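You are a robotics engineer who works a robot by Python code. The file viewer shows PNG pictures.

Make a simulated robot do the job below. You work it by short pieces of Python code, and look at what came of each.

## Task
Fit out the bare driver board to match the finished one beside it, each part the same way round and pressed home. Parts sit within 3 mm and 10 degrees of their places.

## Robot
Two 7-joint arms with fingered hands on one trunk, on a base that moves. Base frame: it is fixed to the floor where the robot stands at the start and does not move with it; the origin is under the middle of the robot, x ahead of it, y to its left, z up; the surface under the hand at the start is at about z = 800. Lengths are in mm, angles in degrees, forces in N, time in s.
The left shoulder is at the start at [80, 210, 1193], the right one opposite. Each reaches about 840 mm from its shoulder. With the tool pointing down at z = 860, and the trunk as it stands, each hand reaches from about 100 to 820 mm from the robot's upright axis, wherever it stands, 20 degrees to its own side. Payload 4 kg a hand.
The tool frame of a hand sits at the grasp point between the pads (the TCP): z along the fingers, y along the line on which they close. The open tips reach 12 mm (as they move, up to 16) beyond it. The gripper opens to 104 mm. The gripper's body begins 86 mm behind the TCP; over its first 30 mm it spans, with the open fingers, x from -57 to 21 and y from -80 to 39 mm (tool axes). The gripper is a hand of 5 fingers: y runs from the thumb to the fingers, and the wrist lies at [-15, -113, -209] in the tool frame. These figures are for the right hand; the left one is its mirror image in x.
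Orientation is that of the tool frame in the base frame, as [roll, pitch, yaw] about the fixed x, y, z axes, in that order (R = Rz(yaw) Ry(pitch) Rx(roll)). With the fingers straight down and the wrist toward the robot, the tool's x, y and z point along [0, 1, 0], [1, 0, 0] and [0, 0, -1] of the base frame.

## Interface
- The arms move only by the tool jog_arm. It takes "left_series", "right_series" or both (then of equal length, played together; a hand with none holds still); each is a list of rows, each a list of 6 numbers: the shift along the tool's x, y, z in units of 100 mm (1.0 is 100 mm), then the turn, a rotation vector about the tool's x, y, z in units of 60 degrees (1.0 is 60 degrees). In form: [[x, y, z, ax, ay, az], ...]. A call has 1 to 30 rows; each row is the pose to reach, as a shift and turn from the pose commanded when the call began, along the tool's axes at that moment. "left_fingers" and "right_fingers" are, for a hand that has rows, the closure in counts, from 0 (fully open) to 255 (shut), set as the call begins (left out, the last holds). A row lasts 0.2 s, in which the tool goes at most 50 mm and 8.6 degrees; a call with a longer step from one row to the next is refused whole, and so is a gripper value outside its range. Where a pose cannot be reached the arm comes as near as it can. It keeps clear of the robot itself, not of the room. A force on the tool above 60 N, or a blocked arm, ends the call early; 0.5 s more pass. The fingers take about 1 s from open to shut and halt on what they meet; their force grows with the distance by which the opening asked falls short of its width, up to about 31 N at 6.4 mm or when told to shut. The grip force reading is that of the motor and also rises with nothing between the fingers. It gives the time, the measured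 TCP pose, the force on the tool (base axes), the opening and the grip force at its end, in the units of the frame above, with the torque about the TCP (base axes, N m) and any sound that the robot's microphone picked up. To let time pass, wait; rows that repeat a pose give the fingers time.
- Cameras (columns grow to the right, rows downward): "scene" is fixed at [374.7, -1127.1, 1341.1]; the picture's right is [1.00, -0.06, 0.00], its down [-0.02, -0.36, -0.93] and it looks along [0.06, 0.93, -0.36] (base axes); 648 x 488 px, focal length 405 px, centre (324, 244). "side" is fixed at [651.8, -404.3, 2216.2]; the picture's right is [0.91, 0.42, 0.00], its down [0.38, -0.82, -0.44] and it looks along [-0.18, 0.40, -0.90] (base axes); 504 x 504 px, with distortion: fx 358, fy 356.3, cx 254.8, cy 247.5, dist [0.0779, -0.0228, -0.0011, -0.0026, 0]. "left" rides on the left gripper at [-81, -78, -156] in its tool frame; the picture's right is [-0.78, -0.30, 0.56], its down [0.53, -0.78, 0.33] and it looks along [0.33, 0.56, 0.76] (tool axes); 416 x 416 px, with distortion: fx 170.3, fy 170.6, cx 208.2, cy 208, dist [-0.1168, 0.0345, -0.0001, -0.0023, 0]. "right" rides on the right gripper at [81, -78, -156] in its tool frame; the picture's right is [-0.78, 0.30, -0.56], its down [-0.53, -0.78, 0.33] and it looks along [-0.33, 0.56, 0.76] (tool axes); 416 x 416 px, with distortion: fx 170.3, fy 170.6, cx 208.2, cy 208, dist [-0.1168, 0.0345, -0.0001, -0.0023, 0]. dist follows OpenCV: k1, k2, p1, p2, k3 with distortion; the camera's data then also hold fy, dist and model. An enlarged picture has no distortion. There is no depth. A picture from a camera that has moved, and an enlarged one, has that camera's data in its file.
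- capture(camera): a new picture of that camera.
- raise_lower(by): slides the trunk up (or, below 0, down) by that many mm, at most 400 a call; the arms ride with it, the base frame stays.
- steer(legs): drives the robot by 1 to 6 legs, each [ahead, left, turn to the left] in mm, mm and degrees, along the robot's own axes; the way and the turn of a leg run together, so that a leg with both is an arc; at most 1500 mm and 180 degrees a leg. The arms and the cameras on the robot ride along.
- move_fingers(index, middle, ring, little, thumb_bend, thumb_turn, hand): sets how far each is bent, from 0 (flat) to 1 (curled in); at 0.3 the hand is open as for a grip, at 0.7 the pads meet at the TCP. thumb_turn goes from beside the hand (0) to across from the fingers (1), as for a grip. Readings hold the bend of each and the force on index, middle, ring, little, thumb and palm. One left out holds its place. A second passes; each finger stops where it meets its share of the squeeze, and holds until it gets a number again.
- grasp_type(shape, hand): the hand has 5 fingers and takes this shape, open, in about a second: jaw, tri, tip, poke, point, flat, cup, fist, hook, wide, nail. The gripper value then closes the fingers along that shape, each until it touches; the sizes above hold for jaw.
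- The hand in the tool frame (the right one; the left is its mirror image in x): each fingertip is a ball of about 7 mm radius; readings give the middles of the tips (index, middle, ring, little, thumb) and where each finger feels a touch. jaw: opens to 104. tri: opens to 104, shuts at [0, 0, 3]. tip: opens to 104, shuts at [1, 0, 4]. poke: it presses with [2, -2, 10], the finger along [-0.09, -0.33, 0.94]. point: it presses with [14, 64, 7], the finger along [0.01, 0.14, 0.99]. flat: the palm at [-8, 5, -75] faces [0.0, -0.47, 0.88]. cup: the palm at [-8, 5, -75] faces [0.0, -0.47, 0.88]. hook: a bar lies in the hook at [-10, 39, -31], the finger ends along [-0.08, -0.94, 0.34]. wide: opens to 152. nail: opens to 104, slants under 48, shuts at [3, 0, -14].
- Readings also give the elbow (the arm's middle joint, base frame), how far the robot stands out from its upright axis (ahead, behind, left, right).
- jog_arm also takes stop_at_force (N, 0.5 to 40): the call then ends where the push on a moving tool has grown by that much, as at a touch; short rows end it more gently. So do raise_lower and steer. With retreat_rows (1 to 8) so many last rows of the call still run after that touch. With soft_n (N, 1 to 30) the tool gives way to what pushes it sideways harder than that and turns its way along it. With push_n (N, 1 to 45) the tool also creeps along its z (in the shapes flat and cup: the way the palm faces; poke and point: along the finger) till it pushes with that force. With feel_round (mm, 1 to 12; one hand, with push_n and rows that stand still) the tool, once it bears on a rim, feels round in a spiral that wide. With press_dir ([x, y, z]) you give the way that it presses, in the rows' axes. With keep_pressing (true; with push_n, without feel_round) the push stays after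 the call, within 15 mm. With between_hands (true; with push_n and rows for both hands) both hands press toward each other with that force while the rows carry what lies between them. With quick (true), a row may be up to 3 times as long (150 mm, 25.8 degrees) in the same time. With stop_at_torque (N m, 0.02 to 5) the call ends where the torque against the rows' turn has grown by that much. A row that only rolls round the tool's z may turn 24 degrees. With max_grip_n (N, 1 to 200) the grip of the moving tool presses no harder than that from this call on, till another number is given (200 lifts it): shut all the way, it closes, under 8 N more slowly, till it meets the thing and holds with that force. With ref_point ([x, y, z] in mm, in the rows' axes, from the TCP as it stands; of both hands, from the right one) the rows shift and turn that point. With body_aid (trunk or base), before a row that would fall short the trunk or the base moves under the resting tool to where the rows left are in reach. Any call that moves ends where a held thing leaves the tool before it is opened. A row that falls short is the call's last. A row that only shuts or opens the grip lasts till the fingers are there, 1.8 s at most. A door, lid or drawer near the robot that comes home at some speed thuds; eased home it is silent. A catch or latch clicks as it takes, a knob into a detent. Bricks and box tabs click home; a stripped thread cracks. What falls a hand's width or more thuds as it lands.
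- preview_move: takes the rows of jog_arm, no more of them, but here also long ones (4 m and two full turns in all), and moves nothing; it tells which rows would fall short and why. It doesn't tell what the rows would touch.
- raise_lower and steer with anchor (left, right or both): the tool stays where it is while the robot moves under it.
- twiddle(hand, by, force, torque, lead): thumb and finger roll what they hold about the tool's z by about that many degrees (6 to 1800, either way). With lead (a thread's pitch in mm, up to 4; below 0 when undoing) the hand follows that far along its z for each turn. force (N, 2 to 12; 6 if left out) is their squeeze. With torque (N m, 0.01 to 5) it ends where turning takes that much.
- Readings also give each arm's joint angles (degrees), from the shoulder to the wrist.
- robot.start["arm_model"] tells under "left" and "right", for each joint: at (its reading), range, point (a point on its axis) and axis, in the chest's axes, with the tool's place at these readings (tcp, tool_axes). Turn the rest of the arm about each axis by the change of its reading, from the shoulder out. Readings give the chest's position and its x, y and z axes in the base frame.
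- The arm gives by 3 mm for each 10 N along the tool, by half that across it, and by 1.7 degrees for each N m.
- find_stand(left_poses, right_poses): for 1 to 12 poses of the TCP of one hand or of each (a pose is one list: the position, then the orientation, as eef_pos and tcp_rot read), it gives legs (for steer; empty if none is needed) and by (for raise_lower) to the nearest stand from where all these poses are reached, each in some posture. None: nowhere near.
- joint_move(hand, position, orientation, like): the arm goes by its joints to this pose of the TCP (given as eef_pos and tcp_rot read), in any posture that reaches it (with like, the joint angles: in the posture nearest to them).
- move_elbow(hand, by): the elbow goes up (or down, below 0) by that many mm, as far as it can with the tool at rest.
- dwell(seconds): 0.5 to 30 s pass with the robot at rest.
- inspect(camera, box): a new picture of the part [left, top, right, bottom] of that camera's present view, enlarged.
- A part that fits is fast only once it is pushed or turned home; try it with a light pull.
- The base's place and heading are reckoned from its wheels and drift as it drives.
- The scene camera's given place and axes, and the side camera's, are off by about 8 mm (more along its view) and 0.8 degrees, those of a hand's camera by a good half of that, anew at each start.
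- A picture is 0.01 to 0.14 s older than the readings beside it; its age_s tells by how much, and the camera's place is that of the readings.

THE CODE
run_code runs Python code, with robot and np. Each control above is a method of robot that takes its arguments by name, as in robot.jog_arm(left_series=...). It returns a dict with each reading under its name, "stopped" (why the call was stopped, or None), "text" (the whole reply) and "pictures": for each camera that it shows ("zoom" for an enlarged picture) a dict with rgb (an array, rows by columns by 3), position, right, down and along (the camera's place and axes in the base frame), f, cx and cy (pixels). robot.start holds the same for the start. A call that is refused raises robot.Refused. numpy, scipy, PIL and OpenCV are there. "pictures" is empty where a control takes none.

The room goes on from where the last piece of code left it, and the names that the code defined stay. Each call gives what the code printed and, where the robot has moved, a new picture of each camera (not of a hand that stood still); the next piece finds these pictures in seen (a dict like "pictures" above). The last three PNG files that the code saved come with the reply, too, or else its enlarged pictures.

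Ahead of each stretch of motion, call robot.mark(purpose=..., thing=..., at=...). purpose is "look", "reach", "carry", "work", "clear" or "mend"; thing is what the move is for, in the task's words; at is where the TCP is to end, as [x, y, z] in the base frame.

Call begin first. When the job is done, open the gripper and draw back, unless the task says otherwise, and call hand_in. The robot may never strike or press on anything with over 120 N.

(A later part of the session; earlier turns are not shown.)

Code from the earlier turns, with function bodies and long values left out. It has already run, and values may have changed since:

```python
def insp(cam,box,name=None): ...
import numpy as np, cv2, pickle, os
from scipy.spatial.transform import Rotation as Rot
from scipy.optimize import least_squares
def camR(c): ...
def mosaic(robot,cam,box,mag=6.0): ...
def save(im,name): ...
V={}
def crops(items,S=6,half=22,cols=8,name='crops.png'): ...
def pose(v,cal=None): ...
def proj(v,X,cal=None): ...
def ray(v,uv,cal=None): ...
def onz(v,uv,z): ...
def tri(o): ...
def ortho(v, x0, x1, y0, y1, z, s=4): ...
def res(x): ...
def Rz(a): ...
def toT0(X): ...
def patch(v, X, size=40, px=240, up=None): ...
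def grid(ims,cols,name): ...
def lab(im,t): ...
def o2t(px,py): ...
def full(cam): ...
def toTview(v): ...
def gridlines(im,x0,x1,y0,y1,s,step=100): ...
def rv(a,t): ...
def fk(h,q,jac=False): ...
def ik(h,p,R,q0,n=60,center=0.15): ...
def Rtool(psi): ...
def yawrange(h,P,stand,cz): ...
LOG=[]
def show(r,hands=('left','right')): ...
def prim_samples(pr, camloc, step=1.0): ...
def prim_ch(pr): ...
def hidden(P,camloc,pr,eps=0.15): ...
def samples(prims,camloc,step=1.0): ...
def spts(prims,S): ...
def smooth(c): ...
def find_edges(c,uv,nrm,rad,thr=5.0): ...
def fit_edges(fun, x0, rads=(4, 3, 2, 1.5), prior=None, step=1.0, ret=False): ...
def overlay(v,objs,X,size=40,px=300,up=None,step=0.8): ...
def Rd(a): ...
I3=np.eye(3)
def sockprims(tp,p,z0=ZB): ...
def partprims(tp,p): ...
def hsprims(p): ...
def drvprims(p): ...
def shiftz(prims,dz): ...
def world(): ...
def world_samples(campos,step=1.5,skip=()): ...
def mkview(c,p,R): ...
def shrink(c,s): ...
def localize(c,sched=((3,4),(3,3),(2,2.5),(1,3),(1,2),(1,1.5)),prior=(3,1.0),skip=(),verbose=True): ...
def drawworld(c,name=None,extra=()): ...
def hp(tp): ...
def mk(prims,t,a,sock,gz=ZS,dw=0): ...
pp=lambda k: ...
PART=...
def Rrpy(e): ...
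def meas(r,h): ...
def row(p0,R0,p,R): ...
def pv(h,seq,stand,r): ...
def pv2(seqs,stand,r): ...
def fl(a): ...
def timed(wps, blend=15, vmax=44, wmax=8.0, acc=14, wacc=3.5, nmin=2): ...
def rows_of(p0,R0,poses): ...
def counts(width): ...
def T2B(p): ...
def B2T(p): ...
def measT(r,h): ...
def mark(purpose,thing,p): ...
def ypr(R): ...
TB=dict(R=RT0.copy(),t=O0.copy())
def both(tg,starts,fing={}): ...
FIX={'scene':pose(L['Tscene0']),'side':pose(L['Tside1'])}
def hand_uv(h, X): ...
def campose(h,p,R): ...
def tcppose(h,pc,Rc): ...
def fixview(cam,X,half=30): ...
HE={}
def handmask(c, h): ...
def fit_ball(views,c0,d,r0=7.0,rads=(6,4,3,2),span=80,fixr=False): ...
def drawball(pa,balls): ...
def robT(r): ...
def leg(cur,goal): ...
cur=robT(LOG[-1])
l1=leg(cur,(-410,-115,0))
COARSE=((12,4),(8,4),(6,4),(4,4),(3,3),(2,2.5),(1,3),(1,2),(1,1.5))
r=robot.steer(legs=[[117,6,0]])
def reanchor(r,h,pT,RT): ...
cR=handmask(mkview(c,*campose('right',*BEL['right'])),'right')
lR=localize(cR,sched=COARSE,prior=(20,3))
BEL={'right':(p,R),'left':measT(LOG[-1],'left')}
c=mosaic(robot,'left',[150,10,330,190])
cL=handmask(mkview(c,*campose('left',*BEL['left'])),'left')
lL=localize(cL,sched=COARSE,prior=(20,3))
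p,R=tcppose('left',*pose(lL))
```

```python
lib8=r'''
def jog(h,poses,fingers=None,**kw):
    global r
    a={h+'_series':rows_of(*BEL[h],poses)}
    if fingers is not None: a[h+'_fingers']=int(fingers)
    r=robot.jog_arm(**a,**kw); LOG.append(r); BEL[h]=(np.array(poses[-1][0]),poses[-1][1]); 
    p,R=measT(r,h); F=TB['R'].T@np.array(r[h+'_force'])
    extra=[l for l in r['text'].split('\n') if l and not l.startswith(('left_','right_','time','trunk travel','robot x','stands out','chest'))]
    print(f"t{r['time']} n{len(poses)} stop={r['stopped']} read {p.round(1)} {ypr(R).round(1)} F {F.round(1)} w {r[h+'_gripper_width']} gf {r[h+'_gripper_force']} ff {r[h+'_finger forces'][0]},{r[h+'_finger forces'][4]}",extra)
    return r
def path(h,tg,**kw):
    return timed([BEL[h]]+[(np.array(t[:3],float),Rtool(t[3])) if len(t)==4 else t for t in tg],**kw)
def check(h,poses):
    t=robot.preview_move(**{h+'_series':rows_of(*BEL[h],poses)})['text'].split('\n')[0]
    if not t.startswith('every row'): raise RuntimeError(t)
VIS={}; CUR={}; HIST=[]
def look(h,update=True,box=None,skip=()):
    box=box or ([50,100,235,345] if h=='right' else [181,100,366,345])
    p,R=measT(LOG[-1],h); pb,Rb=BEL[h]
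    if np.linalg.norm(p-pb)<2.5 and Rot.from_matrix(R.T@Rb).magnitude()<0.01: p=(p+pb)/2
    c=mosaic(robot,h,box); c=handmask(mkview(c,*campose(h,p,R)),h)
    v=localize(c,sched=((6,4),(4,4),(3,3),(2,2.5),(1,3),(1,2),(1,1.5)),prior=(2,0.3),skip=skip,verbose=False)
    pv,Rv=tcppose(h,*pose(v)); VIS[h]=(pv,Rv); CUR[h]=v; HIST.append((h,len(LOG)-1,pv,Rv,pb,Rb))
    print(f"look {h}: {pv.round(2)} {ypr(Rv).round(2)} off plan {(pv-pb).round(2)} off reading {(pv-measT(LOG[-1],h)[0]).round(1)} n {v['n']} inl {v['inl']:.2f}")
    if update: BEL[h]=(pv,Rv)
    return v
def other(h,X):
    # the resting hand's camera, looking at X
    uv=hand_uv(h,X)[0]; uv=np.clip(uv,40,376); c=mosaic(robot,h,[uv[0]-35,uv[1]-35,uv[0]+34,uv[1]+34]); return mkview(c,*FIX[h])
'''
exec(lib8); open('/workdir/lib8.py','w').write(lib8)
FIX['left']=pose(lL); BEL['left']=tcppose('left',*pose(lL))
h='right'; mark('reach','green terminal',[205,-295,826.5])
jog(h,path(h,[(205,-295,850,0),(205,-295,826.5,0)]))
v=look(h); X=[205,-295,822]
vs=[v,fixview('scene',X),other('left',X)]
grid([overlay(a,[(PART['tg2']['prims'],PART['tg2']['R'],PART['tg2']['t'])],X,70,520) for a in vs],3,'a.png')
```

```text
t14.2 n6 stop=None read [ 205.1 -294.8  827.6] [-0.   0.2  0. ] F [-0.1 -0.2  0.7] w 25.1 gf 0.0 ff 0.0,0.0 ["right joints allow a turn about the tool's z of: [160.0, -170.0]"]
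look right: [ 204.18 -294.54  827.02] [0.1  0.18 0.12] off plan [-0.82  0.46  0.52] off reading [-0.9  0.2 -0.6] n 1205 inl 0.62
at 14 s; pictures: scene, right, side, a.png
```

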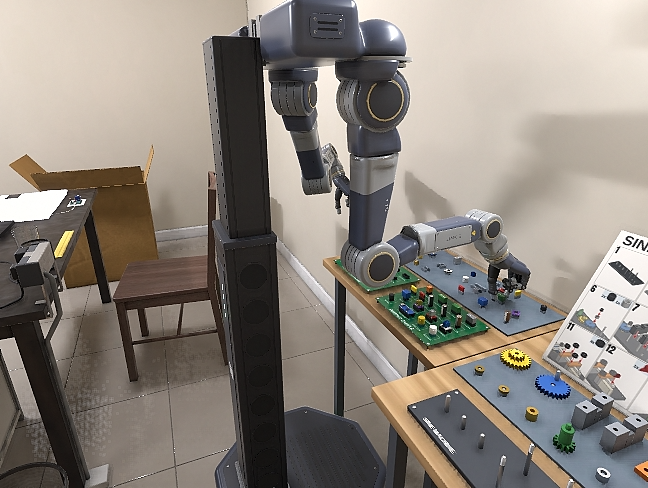

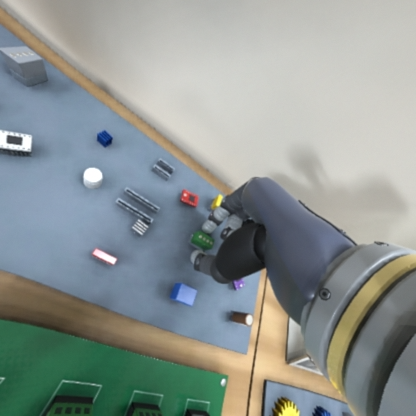

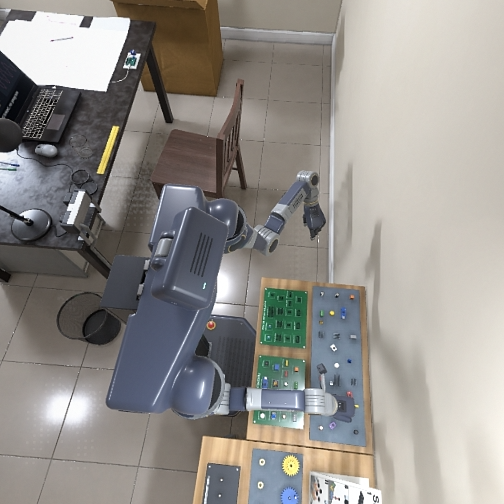

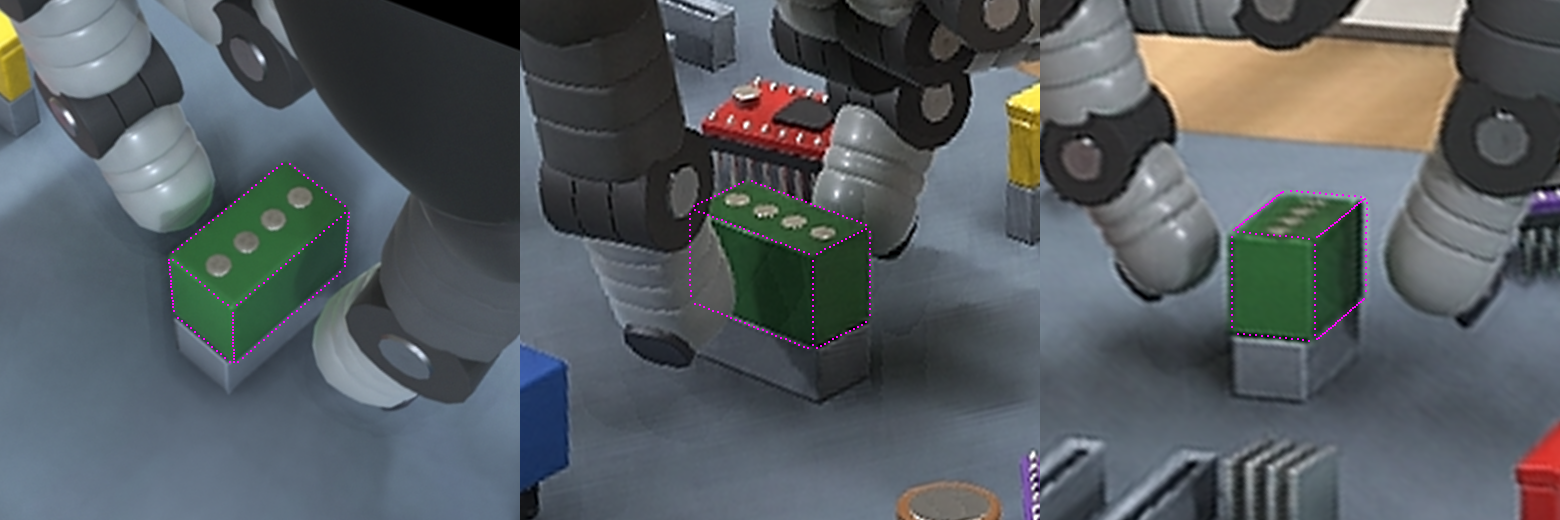

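```python
p=np.array([205,-294.8,826.8]); 
jog(h,[(p,Rtool(0))]*2,fingers=255,max_grip_n=16); print(r['right_fingertips'],r['right_bend'])
v=look(h,update=False)
vs=[v,fixview('scene',X),other('left',X)]
grid([overlay(a,[(PART['tg2']['prims'],PART['tg2']['R'],PART['tg2']['t'])],X,50,520) for a in vs],3,'a.png')
```

```text
t15.1 n2 stop=None read [ 206.  -294.6  827.4] [-0.  -0.3 -0.3] F [-0.5 -0.7 -0.2] w 9.2 gf 2.3 ff 1.3,0.6 ["right joints allow a turn about the tool's z of: [160.0, -170.0]"]
[[0.4, 11.4, 4.9], [-8.5, -3.1, -47.6], [-25.6, -6.9, -55.1], [-35.6, -8.0, -62.6], [0.1, -14.3, 2.7]] [0.65, 0.93, 0.95, 0.96, 0.64, 1.0]
look right: [ 204.99 -294.64  826.74] [ 0.14 -0.27 -0.09] off plan [-0.01  0.16 -0.06] off reading [-1.1 -0.1 -0.7] n 1201 inl 0.63
at 15 s; pictures: scene, right, side, a.png
```

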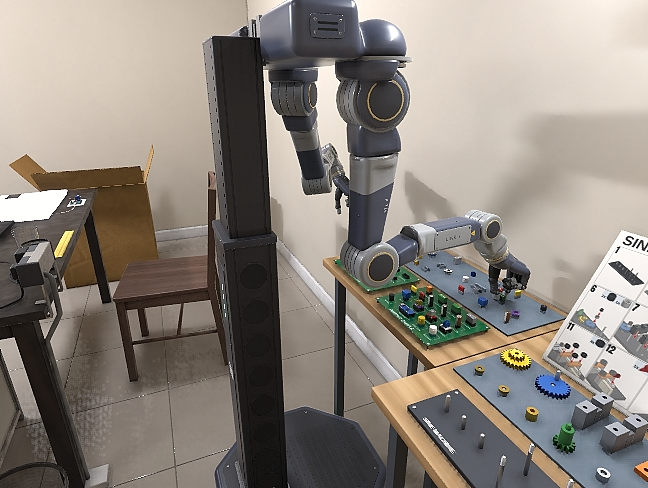

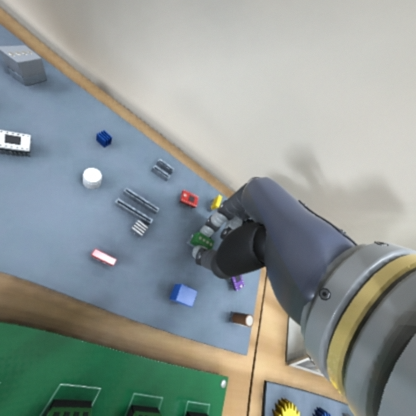

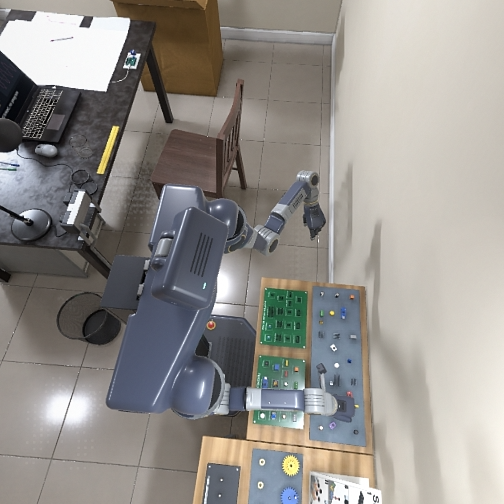

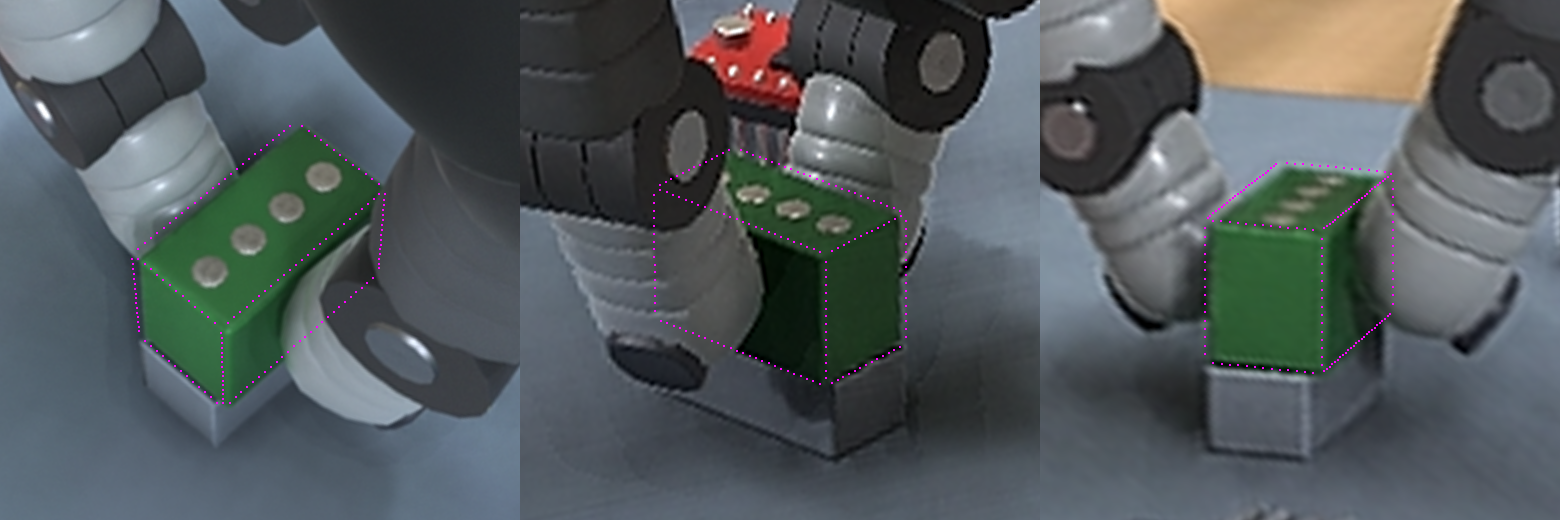

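```python
mark('carry','green terminal',[55,-32,845])
p=BEL[h][0].copy()
jog(h,[(p+[0,0,dz],Rtool(0)) for dz in(0,2,6,13,22,28)]); print(r['right_fingertips'],r['right_bend'])
PART['tg2']['state']='held'
v=look(h); X=BEL[h][0]+[0,0,-6]
vs=[v,fixview('scene',X),other('left',X)]
t=PART['tg2']['t']+BEL[h][0]-p
grid([overlay(a,[(PART['tg2']['prims'],PART['tg2']['R'],t)],X,50,520) for a in vs],3,'a.png')
```

```text
t16.8 n6 stop=None read [ 204.8 -296.4  856.1] [-0.  -0.3 -0.3] F [-0.4  0.3  0.6] w 5.7 gf 15.8 ff 15.2,15.3 ["right joints allow a turn about the tool's z of: [170.0, -180.0]"]
[[1.1, 8.5, 4.2], [-9.8, -2.7, -59.4], [-25.0, -6.2, -65.3], [-36.4, -5.9, -70.0], [-0.5, -11.5, 2.6]] [0.67, 1.0, 1.0, 1.0, 0.66, 1.0]
look right: [ 205.02 -295.78  855.74] [ 0.08 -0.23 -0.1 ] off plan [ 0.02 -0.98  0.94] off reading [ 0.2  0.6 -0.4] n 1392 inl 0.63
at 17 s; pictures: scene, right, side, a.png
```

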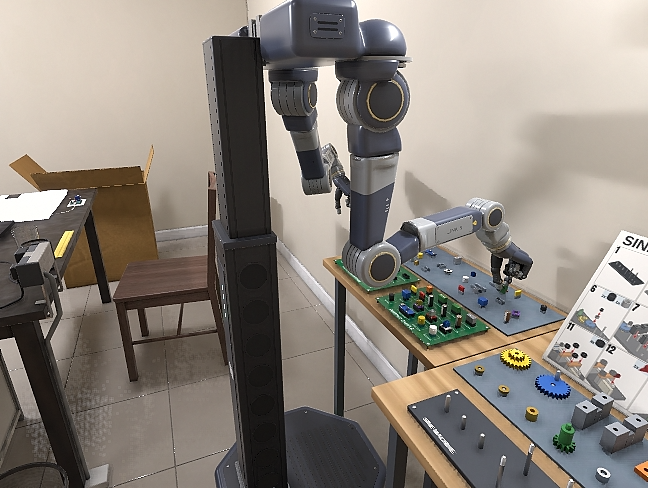

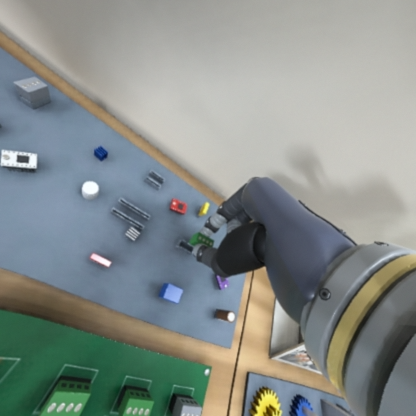

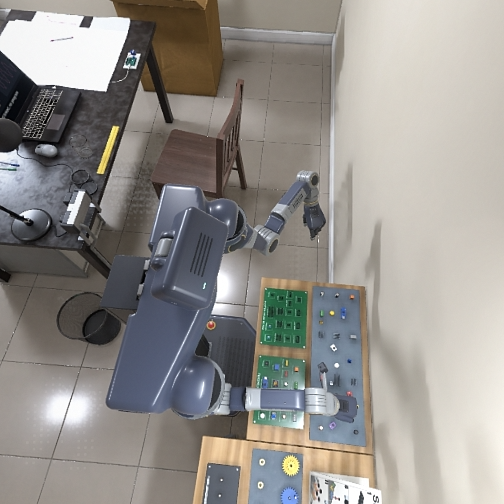

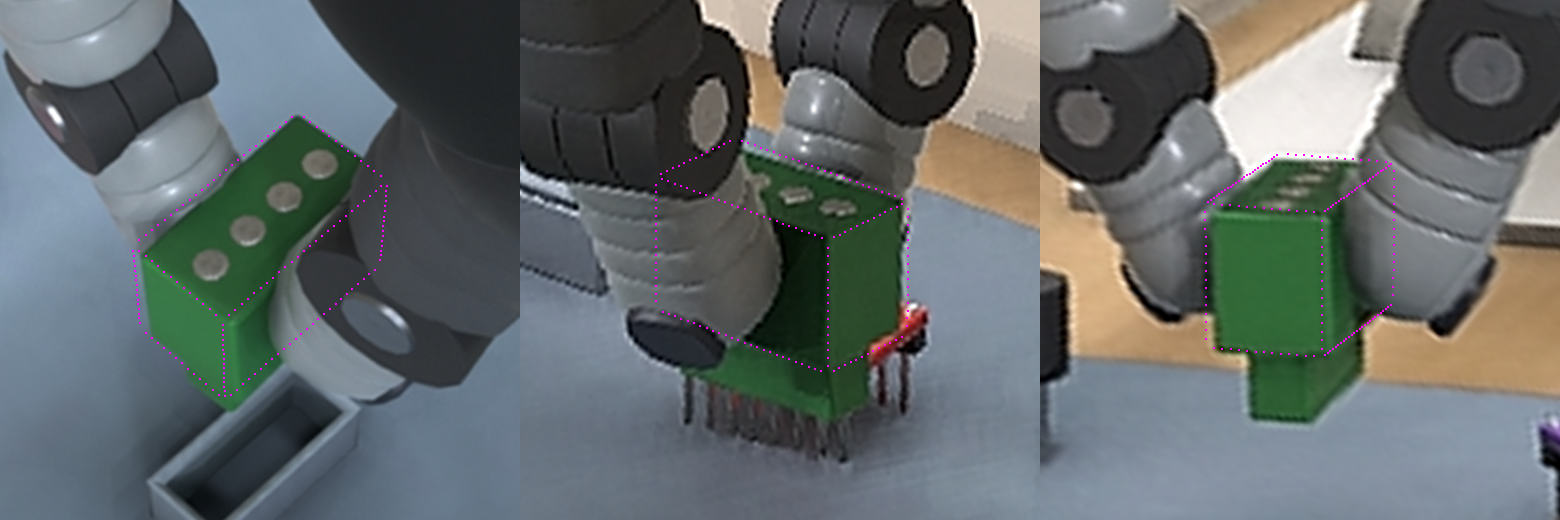

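```python
lib9=r'''
def capsules(h):
    p,R=VIS[h]; tips=np.array(LOG[-1][h+'_fingertips'],float); sx=1 if h=='right' else -1
    gap=tips[0][1]-tips[4][1]; mid=np.clip((tips[0][1]+tips[4][1])/2+0.5,-3,3)
    ti=np.array([0,mid+gap/2,4.0]); tt=np.array([0,mid-gap/2,2.7]); a=np.radians(np.interp(gap,[15,40,70],[36,27,12]))
    di=ti+17*np.array([0,np.sin(a),-np.cos(a)]); dt=tt+22*np.array([0,-np.sin(a-.05),-np.cos(a-.05)])
    C=[(ti,di,7.6),(di-[4,0,0],di+[4,0,0],8.5),(di,di+[2*sx,8,-22],8.5),(tt,dt,8.4),(dt-[5,0,0],dt+[5,0,0],10),(dt,np.array([0,-36,-55]),11),(np.array([3*sx,-35,-70]),np.array([0,-45,-100]),22)]
    return [(p+R@a,p+R@b,r) for a,b,r in C]
def capmask(c,caps,X):
    m=np.full(c['rgb'].shape[:2],255,np.uint8); cam=pose(c)[0]; DX=np.linalg.norm(np.asarray(X)-cam)
    for i,(a,b,r) in enumerate(caps):
        if np.linalg.norm(a-cam)>DX+3 and i==0 or (i==3 and np.linalg.norm(a-cam)>DX+3): continue
        if i in(1,2) and np.linalg.norm(caps[0][0]-cam)>DX+3: continue
        if i in(4,5) and np.linalg.norm(caps[3][0]-cam)>DX+3: continue
        for t in np.linspace(0,1,8):
            q=a+(b-a)*t; uv=proj(c,q); cv2.circle(m,(int(uv[0]),int(uv[1])),int(r*c['f']/np.linalg.norm(q-cam)),0,-1)
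    d={k:v for k,v in c.items() if k!='mask'}; d['mask']=m; return d
def pviews(views,X,h=None,size=64):
    out=[]
    for v in views:
        p,R=pose(v); D=np.linalg.norm(np.asarray(X)-p); cs=((np.asarray(X)-p)@R[:,2])/D
        pa=patch(v,X,size,int(size*v['f']/D/cs**1.3))
        out.append(capmask(pa,capsules(h),X) if h else pa)
    return out
def fit_pose(views,prims,R0,t0,rads=(7,5,4,3,2,1.5),prior=(1.5,1.5,1.5,4,4,4),c=(0,0,5)):
    c=np.array(c,float); f0=max(v['f']/np.linalg.norm(t0-pose(v)[0]) for v in views)
    def ps(x):
        R=Rot.from_rotvec(np.radians(x[3:])).as_matrix()@R0; return R,t0+R0@c+x[:3]-R@c
    x=np.zeros(6)
    for rad in rads:
        M=[]; R,t=ps(x)
        for v in views:
            k=v['f']/np.linalg.norm(t0-pose(v)[0]); S=samples(prims,R.T@(pose(v)[0]-t),0.6); Pl=spts(prims,S); P=Pl@R.T+t; Tg=np.vstack([s[1] for s in S])@R.T
            uv=proj(v,P); d=proj(v,P+Tg*0.1)-uv; d/=np.linalg.norm(d,axis=1)[:,None]+1e-9; n=np.stack([-d[:,1],d[:,0]],1); rr=max(1.5,rad*k/5)
            off,ok,st=find_edges(v,uv,n,rr,thr=4); M.append((Pl[ok],(uv+off[:,None]*n)[ok],n[ok],np.sqrt(np.minimum(st[ok]/15,1)),max(0.5,rr/4)))
        def res(x):
            R,t=ps(x); o=[]
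            for v,(Pl,q,n,w,fs) in zip(views,M):
                e=((proj(v,Pl@R.T+t)-q)*n).sum(1)*w; o.append(np.sign(e)*fs*np.sqrt(np.log1p((e/fs)**2)))
            return np.r_[np.concatenate(o),x/np.array(prior)]
        s=least_squares(res,x,max_nfev=20); x=s.x
    R,t=ps(x); return R,t,np.mean(np.abs(s.fun)<0.45),np.sqrt(np.diag(np.linalg.inv(s.jac.T@s.jac)))
def ptilt(R):
    a=np.degrees(np.arctan2(R[1,0],R[0,0])); e=np.degrees(Rot.from_matrix(R@Rd(a).T).as_rotvec()); return np.array([a,e[0],e[1]])
def reloc(h):
    box=[150,10,330,190] if h=='left' else RBOX
    c=mosaic(robot,h,box); v=localize(handmask(mkview(c,*FIX[h]),h),prior=(2,0.3),verbose=False); FIX[h]=pose(v); BEL[h]=tcppose(h,*FIX[h]); return v
def showfit(views,objs,X,size=44,px=500,name='a.png'):
    grid([overlay(v,objs,X,size,px) for v in views],len(views),name)
'''
exec(lib9); open('/workdir/lib9.py','w').write(lib9)
vl=reloc('left'); print(vl['dx'].round(2),vl['inl'])
vs=[CUR[h],fixview('scene',X),vl]; pv_=pviews(vs,X,h)
TERM=partprims('box',[14,11.85,21.9])+[('box',0,0,-7,0,6.8,19)]
R_,t_,inl,sd=fit_pose(pv_,TERM,I3,t); print(t_.round(2),ptilt(R_).round(2),inl,sd.round(2))
print('in tool',(VIS[h][1].T@(t_-VIS[h][0])).round(2))
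showfit(vs,[(TERM,R_,t_)],X)
grid([cv2.resize((a['rgb']*(0.4+0.6*(a['mask'][...,None]>0))).astype(np.uint8),(400,400)) for a in pv_],3,'b.png')
```

```text
[-1.07 -0.06  0.1  -0.02 -0.06  0.03] 0.7596252129471891
[ 204.07 -296.13  843.85] [ 2.77 -0.79 -0.28] 0.7025316455696202 [0.04 0.04 0.05 0.24 0.31 0.23]
in tool [-0.33 -1.   11.89]
at 17 s; pictures: a.png, b.png
```

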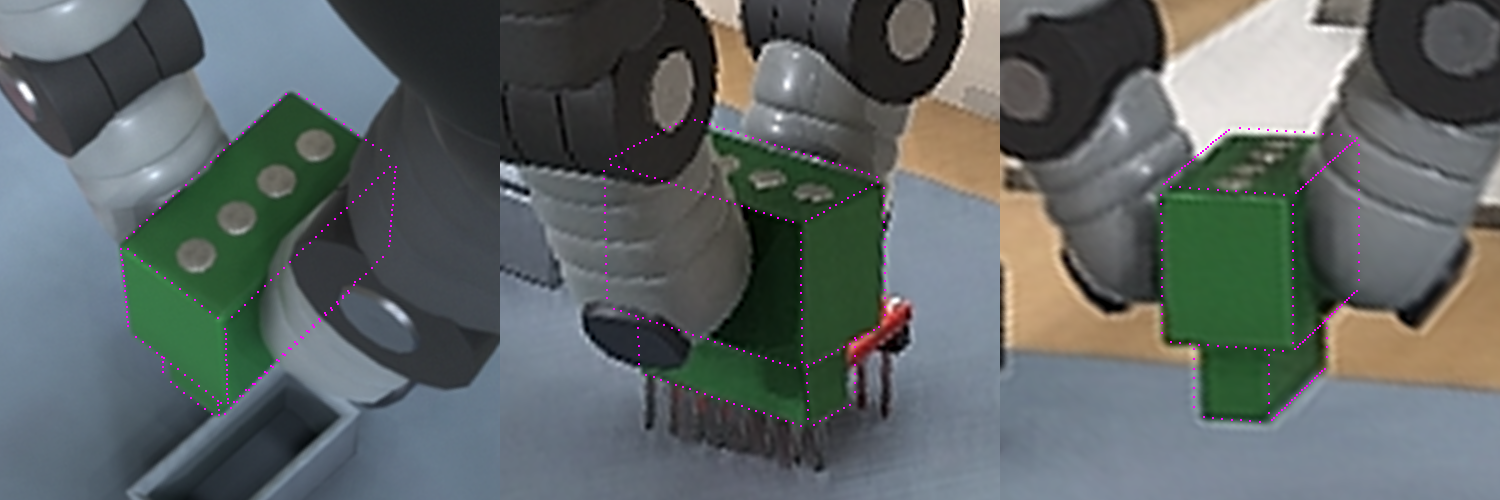

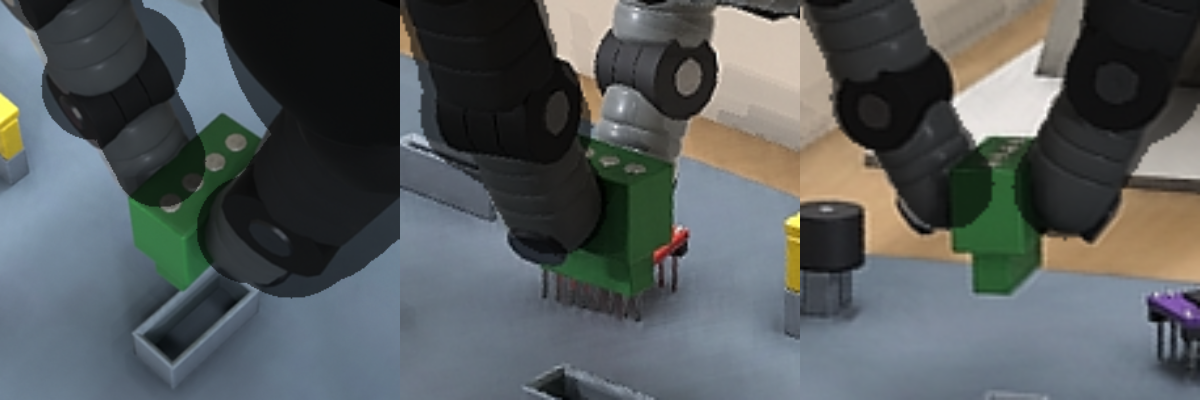

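```python
lib10=r'''
def capdist(P,cam,a,b):
    # least distance between the sight lines P->cam and the segment a-b
    D=cam-P; D=D/np.linalg.norm(D,axis=1)[:,None]; best=np.full(len(P),1e9)
    for t in np.linspace(0,1,7):
        q=a+(b-a)*t; s=np.maximum(((q-P)*D).sum(1),0); best=np.minimum(best,np.linalg.norm(P+D*s[:,None]-q,axis=1))
    return best
def occl(P,cam,caps,others):
    ok=np.ones(len(P),bool)
    for a,b,r_ in caps: ok&=capdist(P,cam,a,b)>r_
    for prims,R,t,nm in others:
        for pr in prims: ok&=~hidden((P-t)@R,R.T@(cam-t),pr,eps=-0.15)
    return ok
def fit_pose(views,prims,R0,t0,h=None,rads=(7,5,4,3,2,1.5),prior=(1.5,1.5,1.5,4,4,4),c=(0,0,5),skip=()):
    c=np.array(c,float); caps=capsules(h) if h else []
    others=[o for o in world() if o[3]!='edge' and o[3] not in skip and np.hypot(*(o[2][:2]-t0[:2]))<110]
    def ps(x):
        R=Rot.from_rotvec(np.radians(x[3:])).as_matrix()@R0; return R,t0+R0@c+x[:3]-R@c
    x=np.zeros(6)
    for rad in rads:
        M=[]; R,t=ps(x)
        for v in views:
            cam=pose(v)[0]; k=v['f']/np.linalg.norm(t0-cam); S=samples(prims,R.T@(cam-t),0.6); Pl=spts(prims,S); P=Pl@R.T+t; Tg=np.vstack([s[1] for s in S])@R.T
            uv=proj(v,P); d=proj(v,P+Tg*0.1)-uv; d/=np.linalg.norm(d,axis=1)[:,None]+1e-9; n=np.stack([-d[:,1],d[:,0]],1); rr=max(1.5,rad*k/5)
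            off,ok,st=find_edges(v,uv,n,rr,thr=4); ok&=occl(P,cam,caps,others)
            M.append((Pl[ok],(uv+off[:,None]*n)[ok],n[ok],np.sqrt(np.minimum(st[ok]/15,1)),max(0.5,rr/4)))
        def res(x):
            R,t=ps(x); o=[]
            for v,(Pl,q,n,w,fs) in zip(views,M):
                e=((proj(v,Pl@R.T+t)-q)*n).sum(1)*w; o.append(np.sign(e)*fs*np.sqrt(np.log1p((e/fs)**2)))
            return np.r_[np.concatenate(o),x/np.array(prior)]
        s=least_squares(res,x,max_nfev=20); x=s.x
    R,t=ps(x); return R,t,np.mean(np.abs(s.fun)<0.45),np.sqrt(np.diag(np.linalg.inv(s.jac.T@s.jac)))
GRIP={}
def setgrip(h,k,R,t):
    p,Rt=VIS[h]; GRIP[h]=(k,Rt.T@R,Rt.T@(t-p))
def heldpose(h,pose_=None):
    p,Rt=pose_ or VIS[h]; k,Rg,tg=GRIP[h]; return Rt@Rg,p+Rt@tg
def tcp_for(h,t,R=I3):
    k,Rg,tg=GRIP[h]; Rt=R@Rg.T; return (np.asarray(t,float)-Rt@tg,Rt)
def oh(h): return 'left' if h=='right' else 'right'
def views3(h,X):
    return [CUR[h],reloc(oh(h)),fixview('scene',X)]
def measure(h,use=(0,1),prior=(1,1,1,3,3,3),rads=(7,5,4,3,2,1.5),size=46,name='a.png'):
    global VW
    k=GRIP[h][0]; P=PART[k]; R0,t0=heldpose(h); X=t0+[0,0,2]; VW=views3(h,X)
    R,t,inl,sd=fit_pose(pviews([VW[i] for i in use],X,None,size+24),P.get('full',P['prims']),R0,t0,h,rads=rads,prior=prior)
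    old=GRIP[h][2]; setgrip(h,k,R,t)
    print(f"{k}: off goal {(t-P['goal']).round(2)} yaw,tilt {ptilt(R).round(2)} inl {inl:.2f} sd {sd.round(2)} in tool {GRIP[h][2].round(2)} change {(GRIP[h][2]-old).round(2)}")
    showfit(VW,[(P.get('full',P['prims']),R,t)],X,size,500,name); return R,t
'''
exec(lib10); open('/workdir/lib10.py','w').write(lib10)
for k in('tg1','tg2','t_fe'): PART[k]['prims']=partprims('box',[14,11.85,21.9]); PART[k]['full']=PART[k]['prims']+[('box',0,0,-7,0,6,18.2)]
R_,t_,inl,sd=fit_pose(pviews(vs,X),PART['tg2']['full'],R_,t_,h); print(t_.round(2),ptilt(R_).round(2),inl)
setgrip(h,'tg2',R_,t_)
pg,Rg=tcp_for(h,PART['tg2']['goal']+[0,0,10]); p,R=BEL[h]
ps=path(h,[(p+[-10,15,18],R),(pg+[8,-14,32],Rg),(pg+[0,0,12],Rg),(pg,Rg)]); check(h,ps)
mark('carry','green terminal',pg); jog(h,ps); look(h); measure(h)
```

```text
[ 203.96 -296.03  843.65] [ 2.81 -0.17  0.82] 0.8059701492537313
t19.3 n11 stop=None read [ 57.4 -31.5 840.8] [-2.9 -1.1 -0.1] F [-0.4 -0.2  0.7] w 5.7 gf 15.5 ff 15.1,15.1 ["right joints allow a turn about the tool's z of: [120.0, -240.0]"]
look right: [ 57.17 -30.14 841.92] [-2.96 -1.03 -0.15] off plan [ 1.27  1.68 -0.68] off reading [-0.2  1.4  1.1] n 2022 inl 0.70
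tg2: off goal [1.24 1.73 9.11] yaw,tilt [-0.11  0.07  0.64] inl 0.80 sd [0.05 0.07 0.08 0.29 0.21 0.24] in tool [-0.15 -1.14 12.3 ] change [ 0.09 -0.03  0.21]
at 19 s; pictures: scene, right, side, a.png
```

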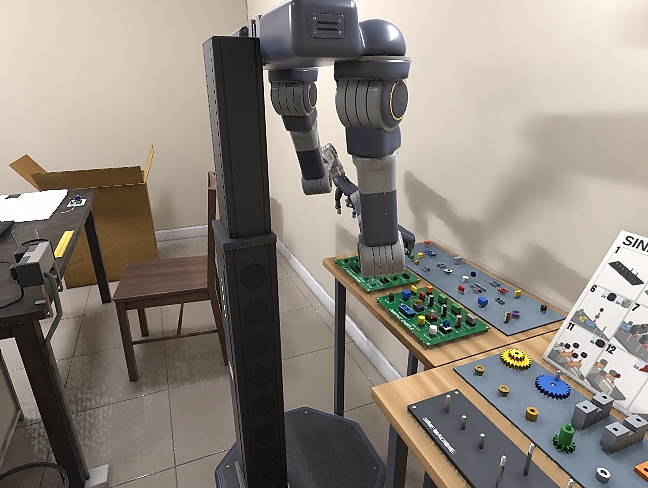

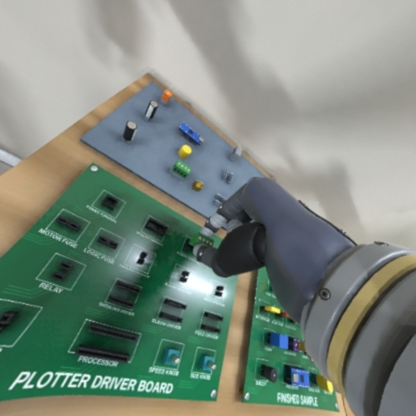

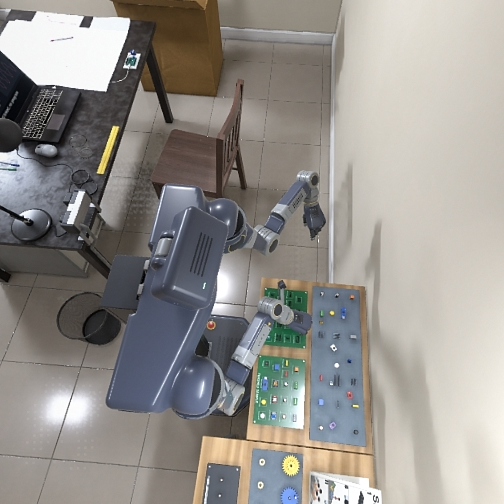

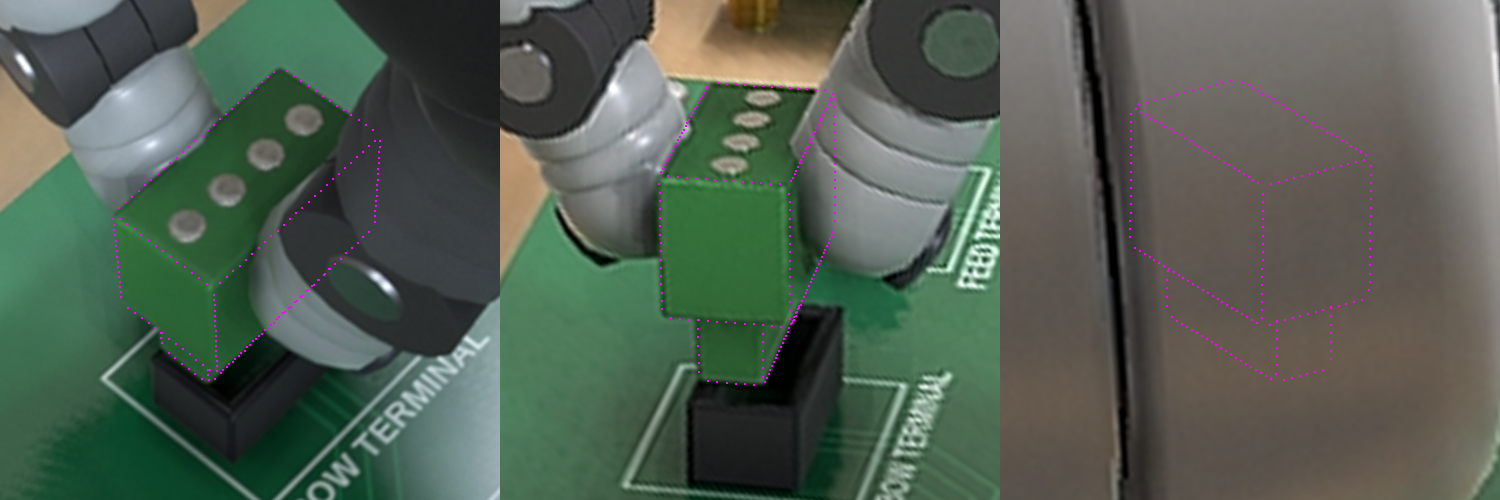

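```python
g=PART['tg2']['goal']
ps=[tcp_for(h,g+[0,0,dz]) for dz in(8.6,8,6,4,2,0)]
mark('work','green terminal',ps[-1][0]); jog(h,ps,stop_at_force=8); print(r['text'][-300:]); look(h,update=False); measure(h)
```

```text
t21.3 n6 stop=stopped in row 6 (right hand): the force on the tool changed by as much as was asked; the commanded pose now lies on the row's line, as far along as the tool got read [ 54.7 -32.3 838.3] [-3.  -1.6  0.1] F [-1.6  0.8  1.9] w 5.6 gf 15.5 ff 15.0,16.4 ["right joints allow a turn about the tool's z of: [120.0, -240.0]", "stopped in row 6 (right hand): the force on the tool changed by as much as was asked; the commanded pose now lies on the row's line, as far along as the tool got"]
0, 297.0]
chest position: [359.2, -226.8, 1313.1]
chest axes: [[0.948, 0.3183, -0.0014], [-0.3183, 0.948, -0.0013], [0.0009, 0.0017, 1.0]]
stopped in row 6 (right hand): the force on the tool changed by as much as was asked; the commanded pose now lies on the row's line, as far along as the tool got
look right: [ 56.44 -31.67 837.88] [-2.91 -1.56  0.14] off plan [0.65 0.19 5.05] off reading [ 1.7  0.6 -0.4] n 1943 inl 0.71
tg2: off goal [0.33 0.26 5.1 ] yaw,tilt [-0.68 -0.68  0.38] inl 0.85 sd [0.06 0.07 0.1  0.31 0.34 0.25] in tool [-0.16 -1.43 12.24] change [-0.02 -0.3  -0.06]
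at 21 s; pictures: scene, right, side, a.png
```

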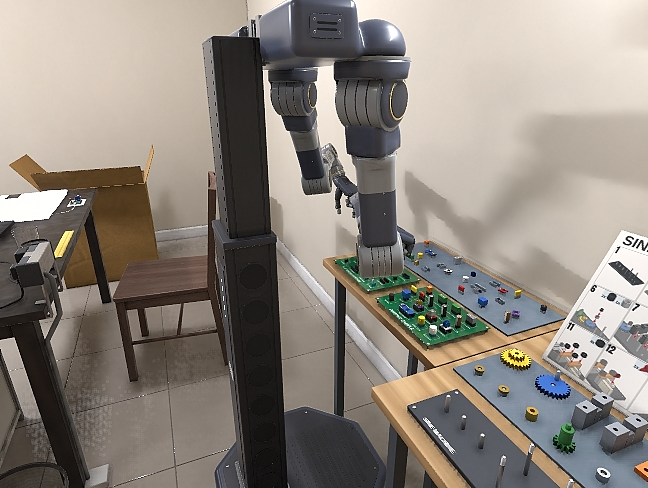

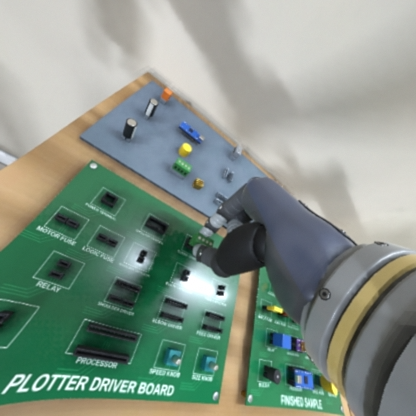

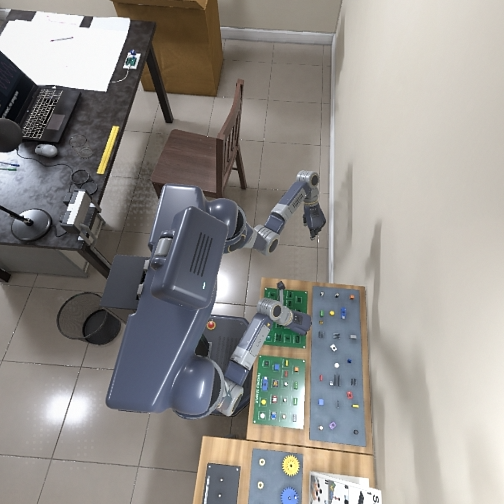

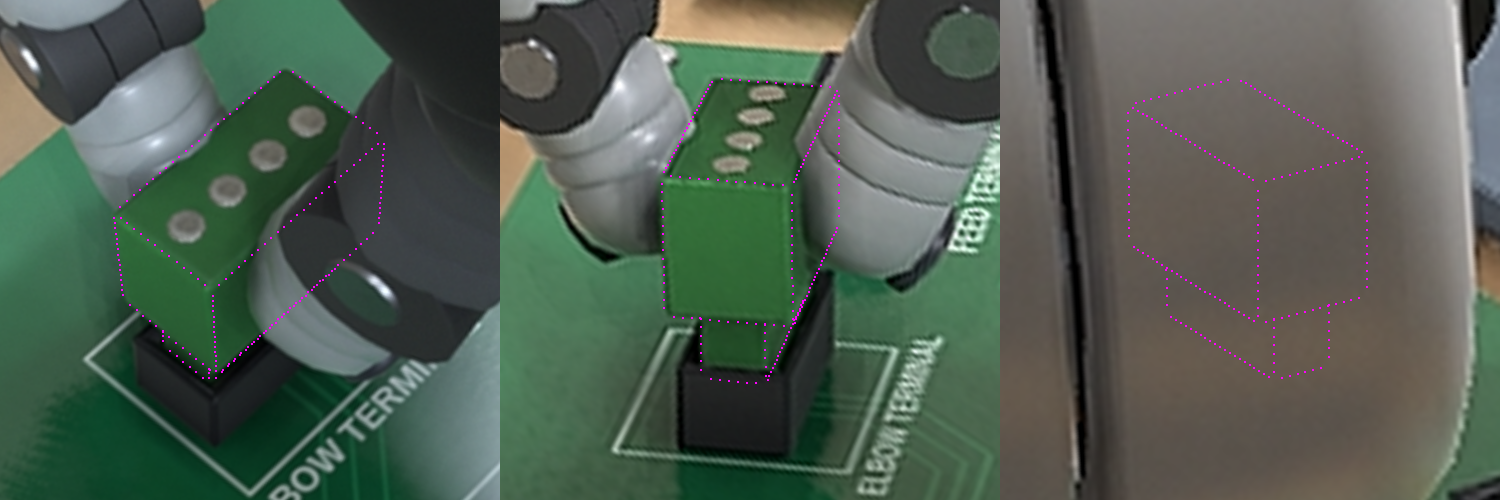

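```python
BEL[h]=VIS[h]
jog(h,[BEL[h]]*4,push_n=18); print(r['right_fingertips']); look(h,update=False); measure(h,prior=(1,1,3,3,3,3))
```

```text
t22.4 n4 stop=None read [ 55.8 -32.4 834.5] [-2.9 -1.9  0.5] F [-4.1 -0.7 16.1] w 5.8 gf 16.3 ff 15.3,20.1 ["right joints allow a turn about the tool's z of: [120.0, -240.0]"]
[[1.3, 8.4, 3.5], [-8.6, -2.1, -59.1], [-25.1, -3.7, -65.5], [-37.5, -5.5, -71.4], [0.2, -13.4, 3.0]]
look right: [ 57.13 -30.47 834.18] [-2.89 -1.85  0.47] off plan [ 0.7   1.2  -3.69] off reading [ 1.3  2.  -0.3] n 1886 inl 0.71
tg2: off goal [0.46 0.72 3.  ] yaw,tilt [ 0.01 -5.03  1.81] inl 0.73 sd [0.06 0.07 0.1  0.33 0.34 0.25] in tool [-0.98 -1.98 10.62] change [-0.82 -0.55 -1.62]
at 22 s; pictures: scene, right, side, a.png
```

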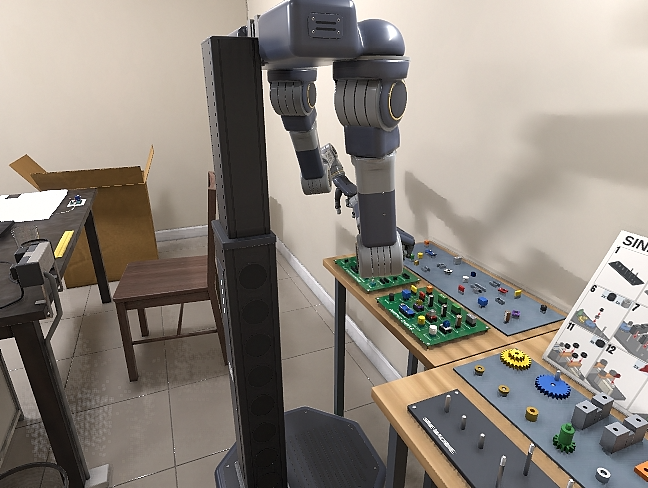

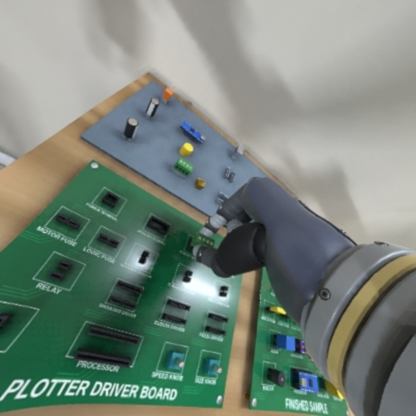

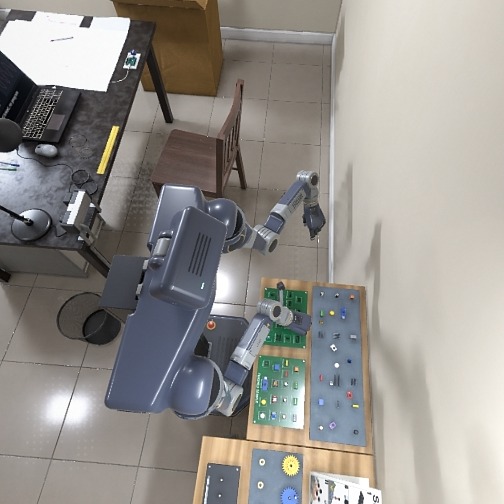

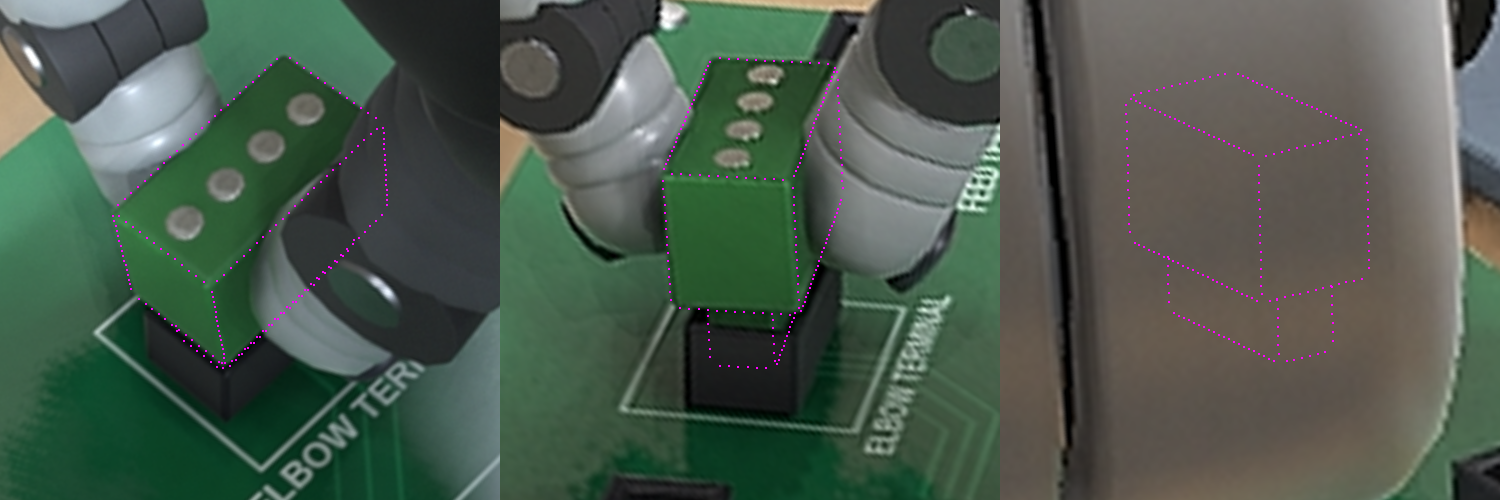

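```python
print(robot.dwell(seconds=0.5)['right_force']) if False else None
BEL[h]=VIS[h]; p,R=BEL[h]; p2=p+[-1.0,-1.8,0]
jog(h,[(p2,R)]*6,push_n=22,max_grip_n=24,fingers=255); print(r['right_fingertips']); look(h,update=False); measure(h,prior=(1,1,3,4,3,3))
```

```text
t23.8 n6 stop=None read [ 57.  -32.6 829.5] [-2.9 -2.   0.5] F [-5.9 -1.8 23.3] w 6.4 gf 24.4 ff 25.0,30.3 ["right joints allow a turn about the tool's z of: [120.0, -230.0]", 'heard: snap']
[[1.1, 7.1, 3.1], [-8.6, -2.1, -59.1], [-25.1, -3.7, -65.5], [-37.5, -5.5, -71.4], [-0.4, -13.3, 2.2]]
look right: [ 57.15 -31.78 830.17] [-2.91 -2.09  0.52] off plan [ 1.01  0.49 -4.02] off reading [0.1 0.9 0.7] n 1837 inl 0.70
tg2: off goal [ 0.06 -0.01 -0.39] yaw,tilt [-0.95 -1.08  0.96] inl 0.73 sd [0.08 0.08 0.1  0.34 0.42 0.29] in tool [-0.43 -2.43  9.98] change [ 0.55 -0.45 -0.64]
at 24 s; pictures: scene, right, side, a.png
```

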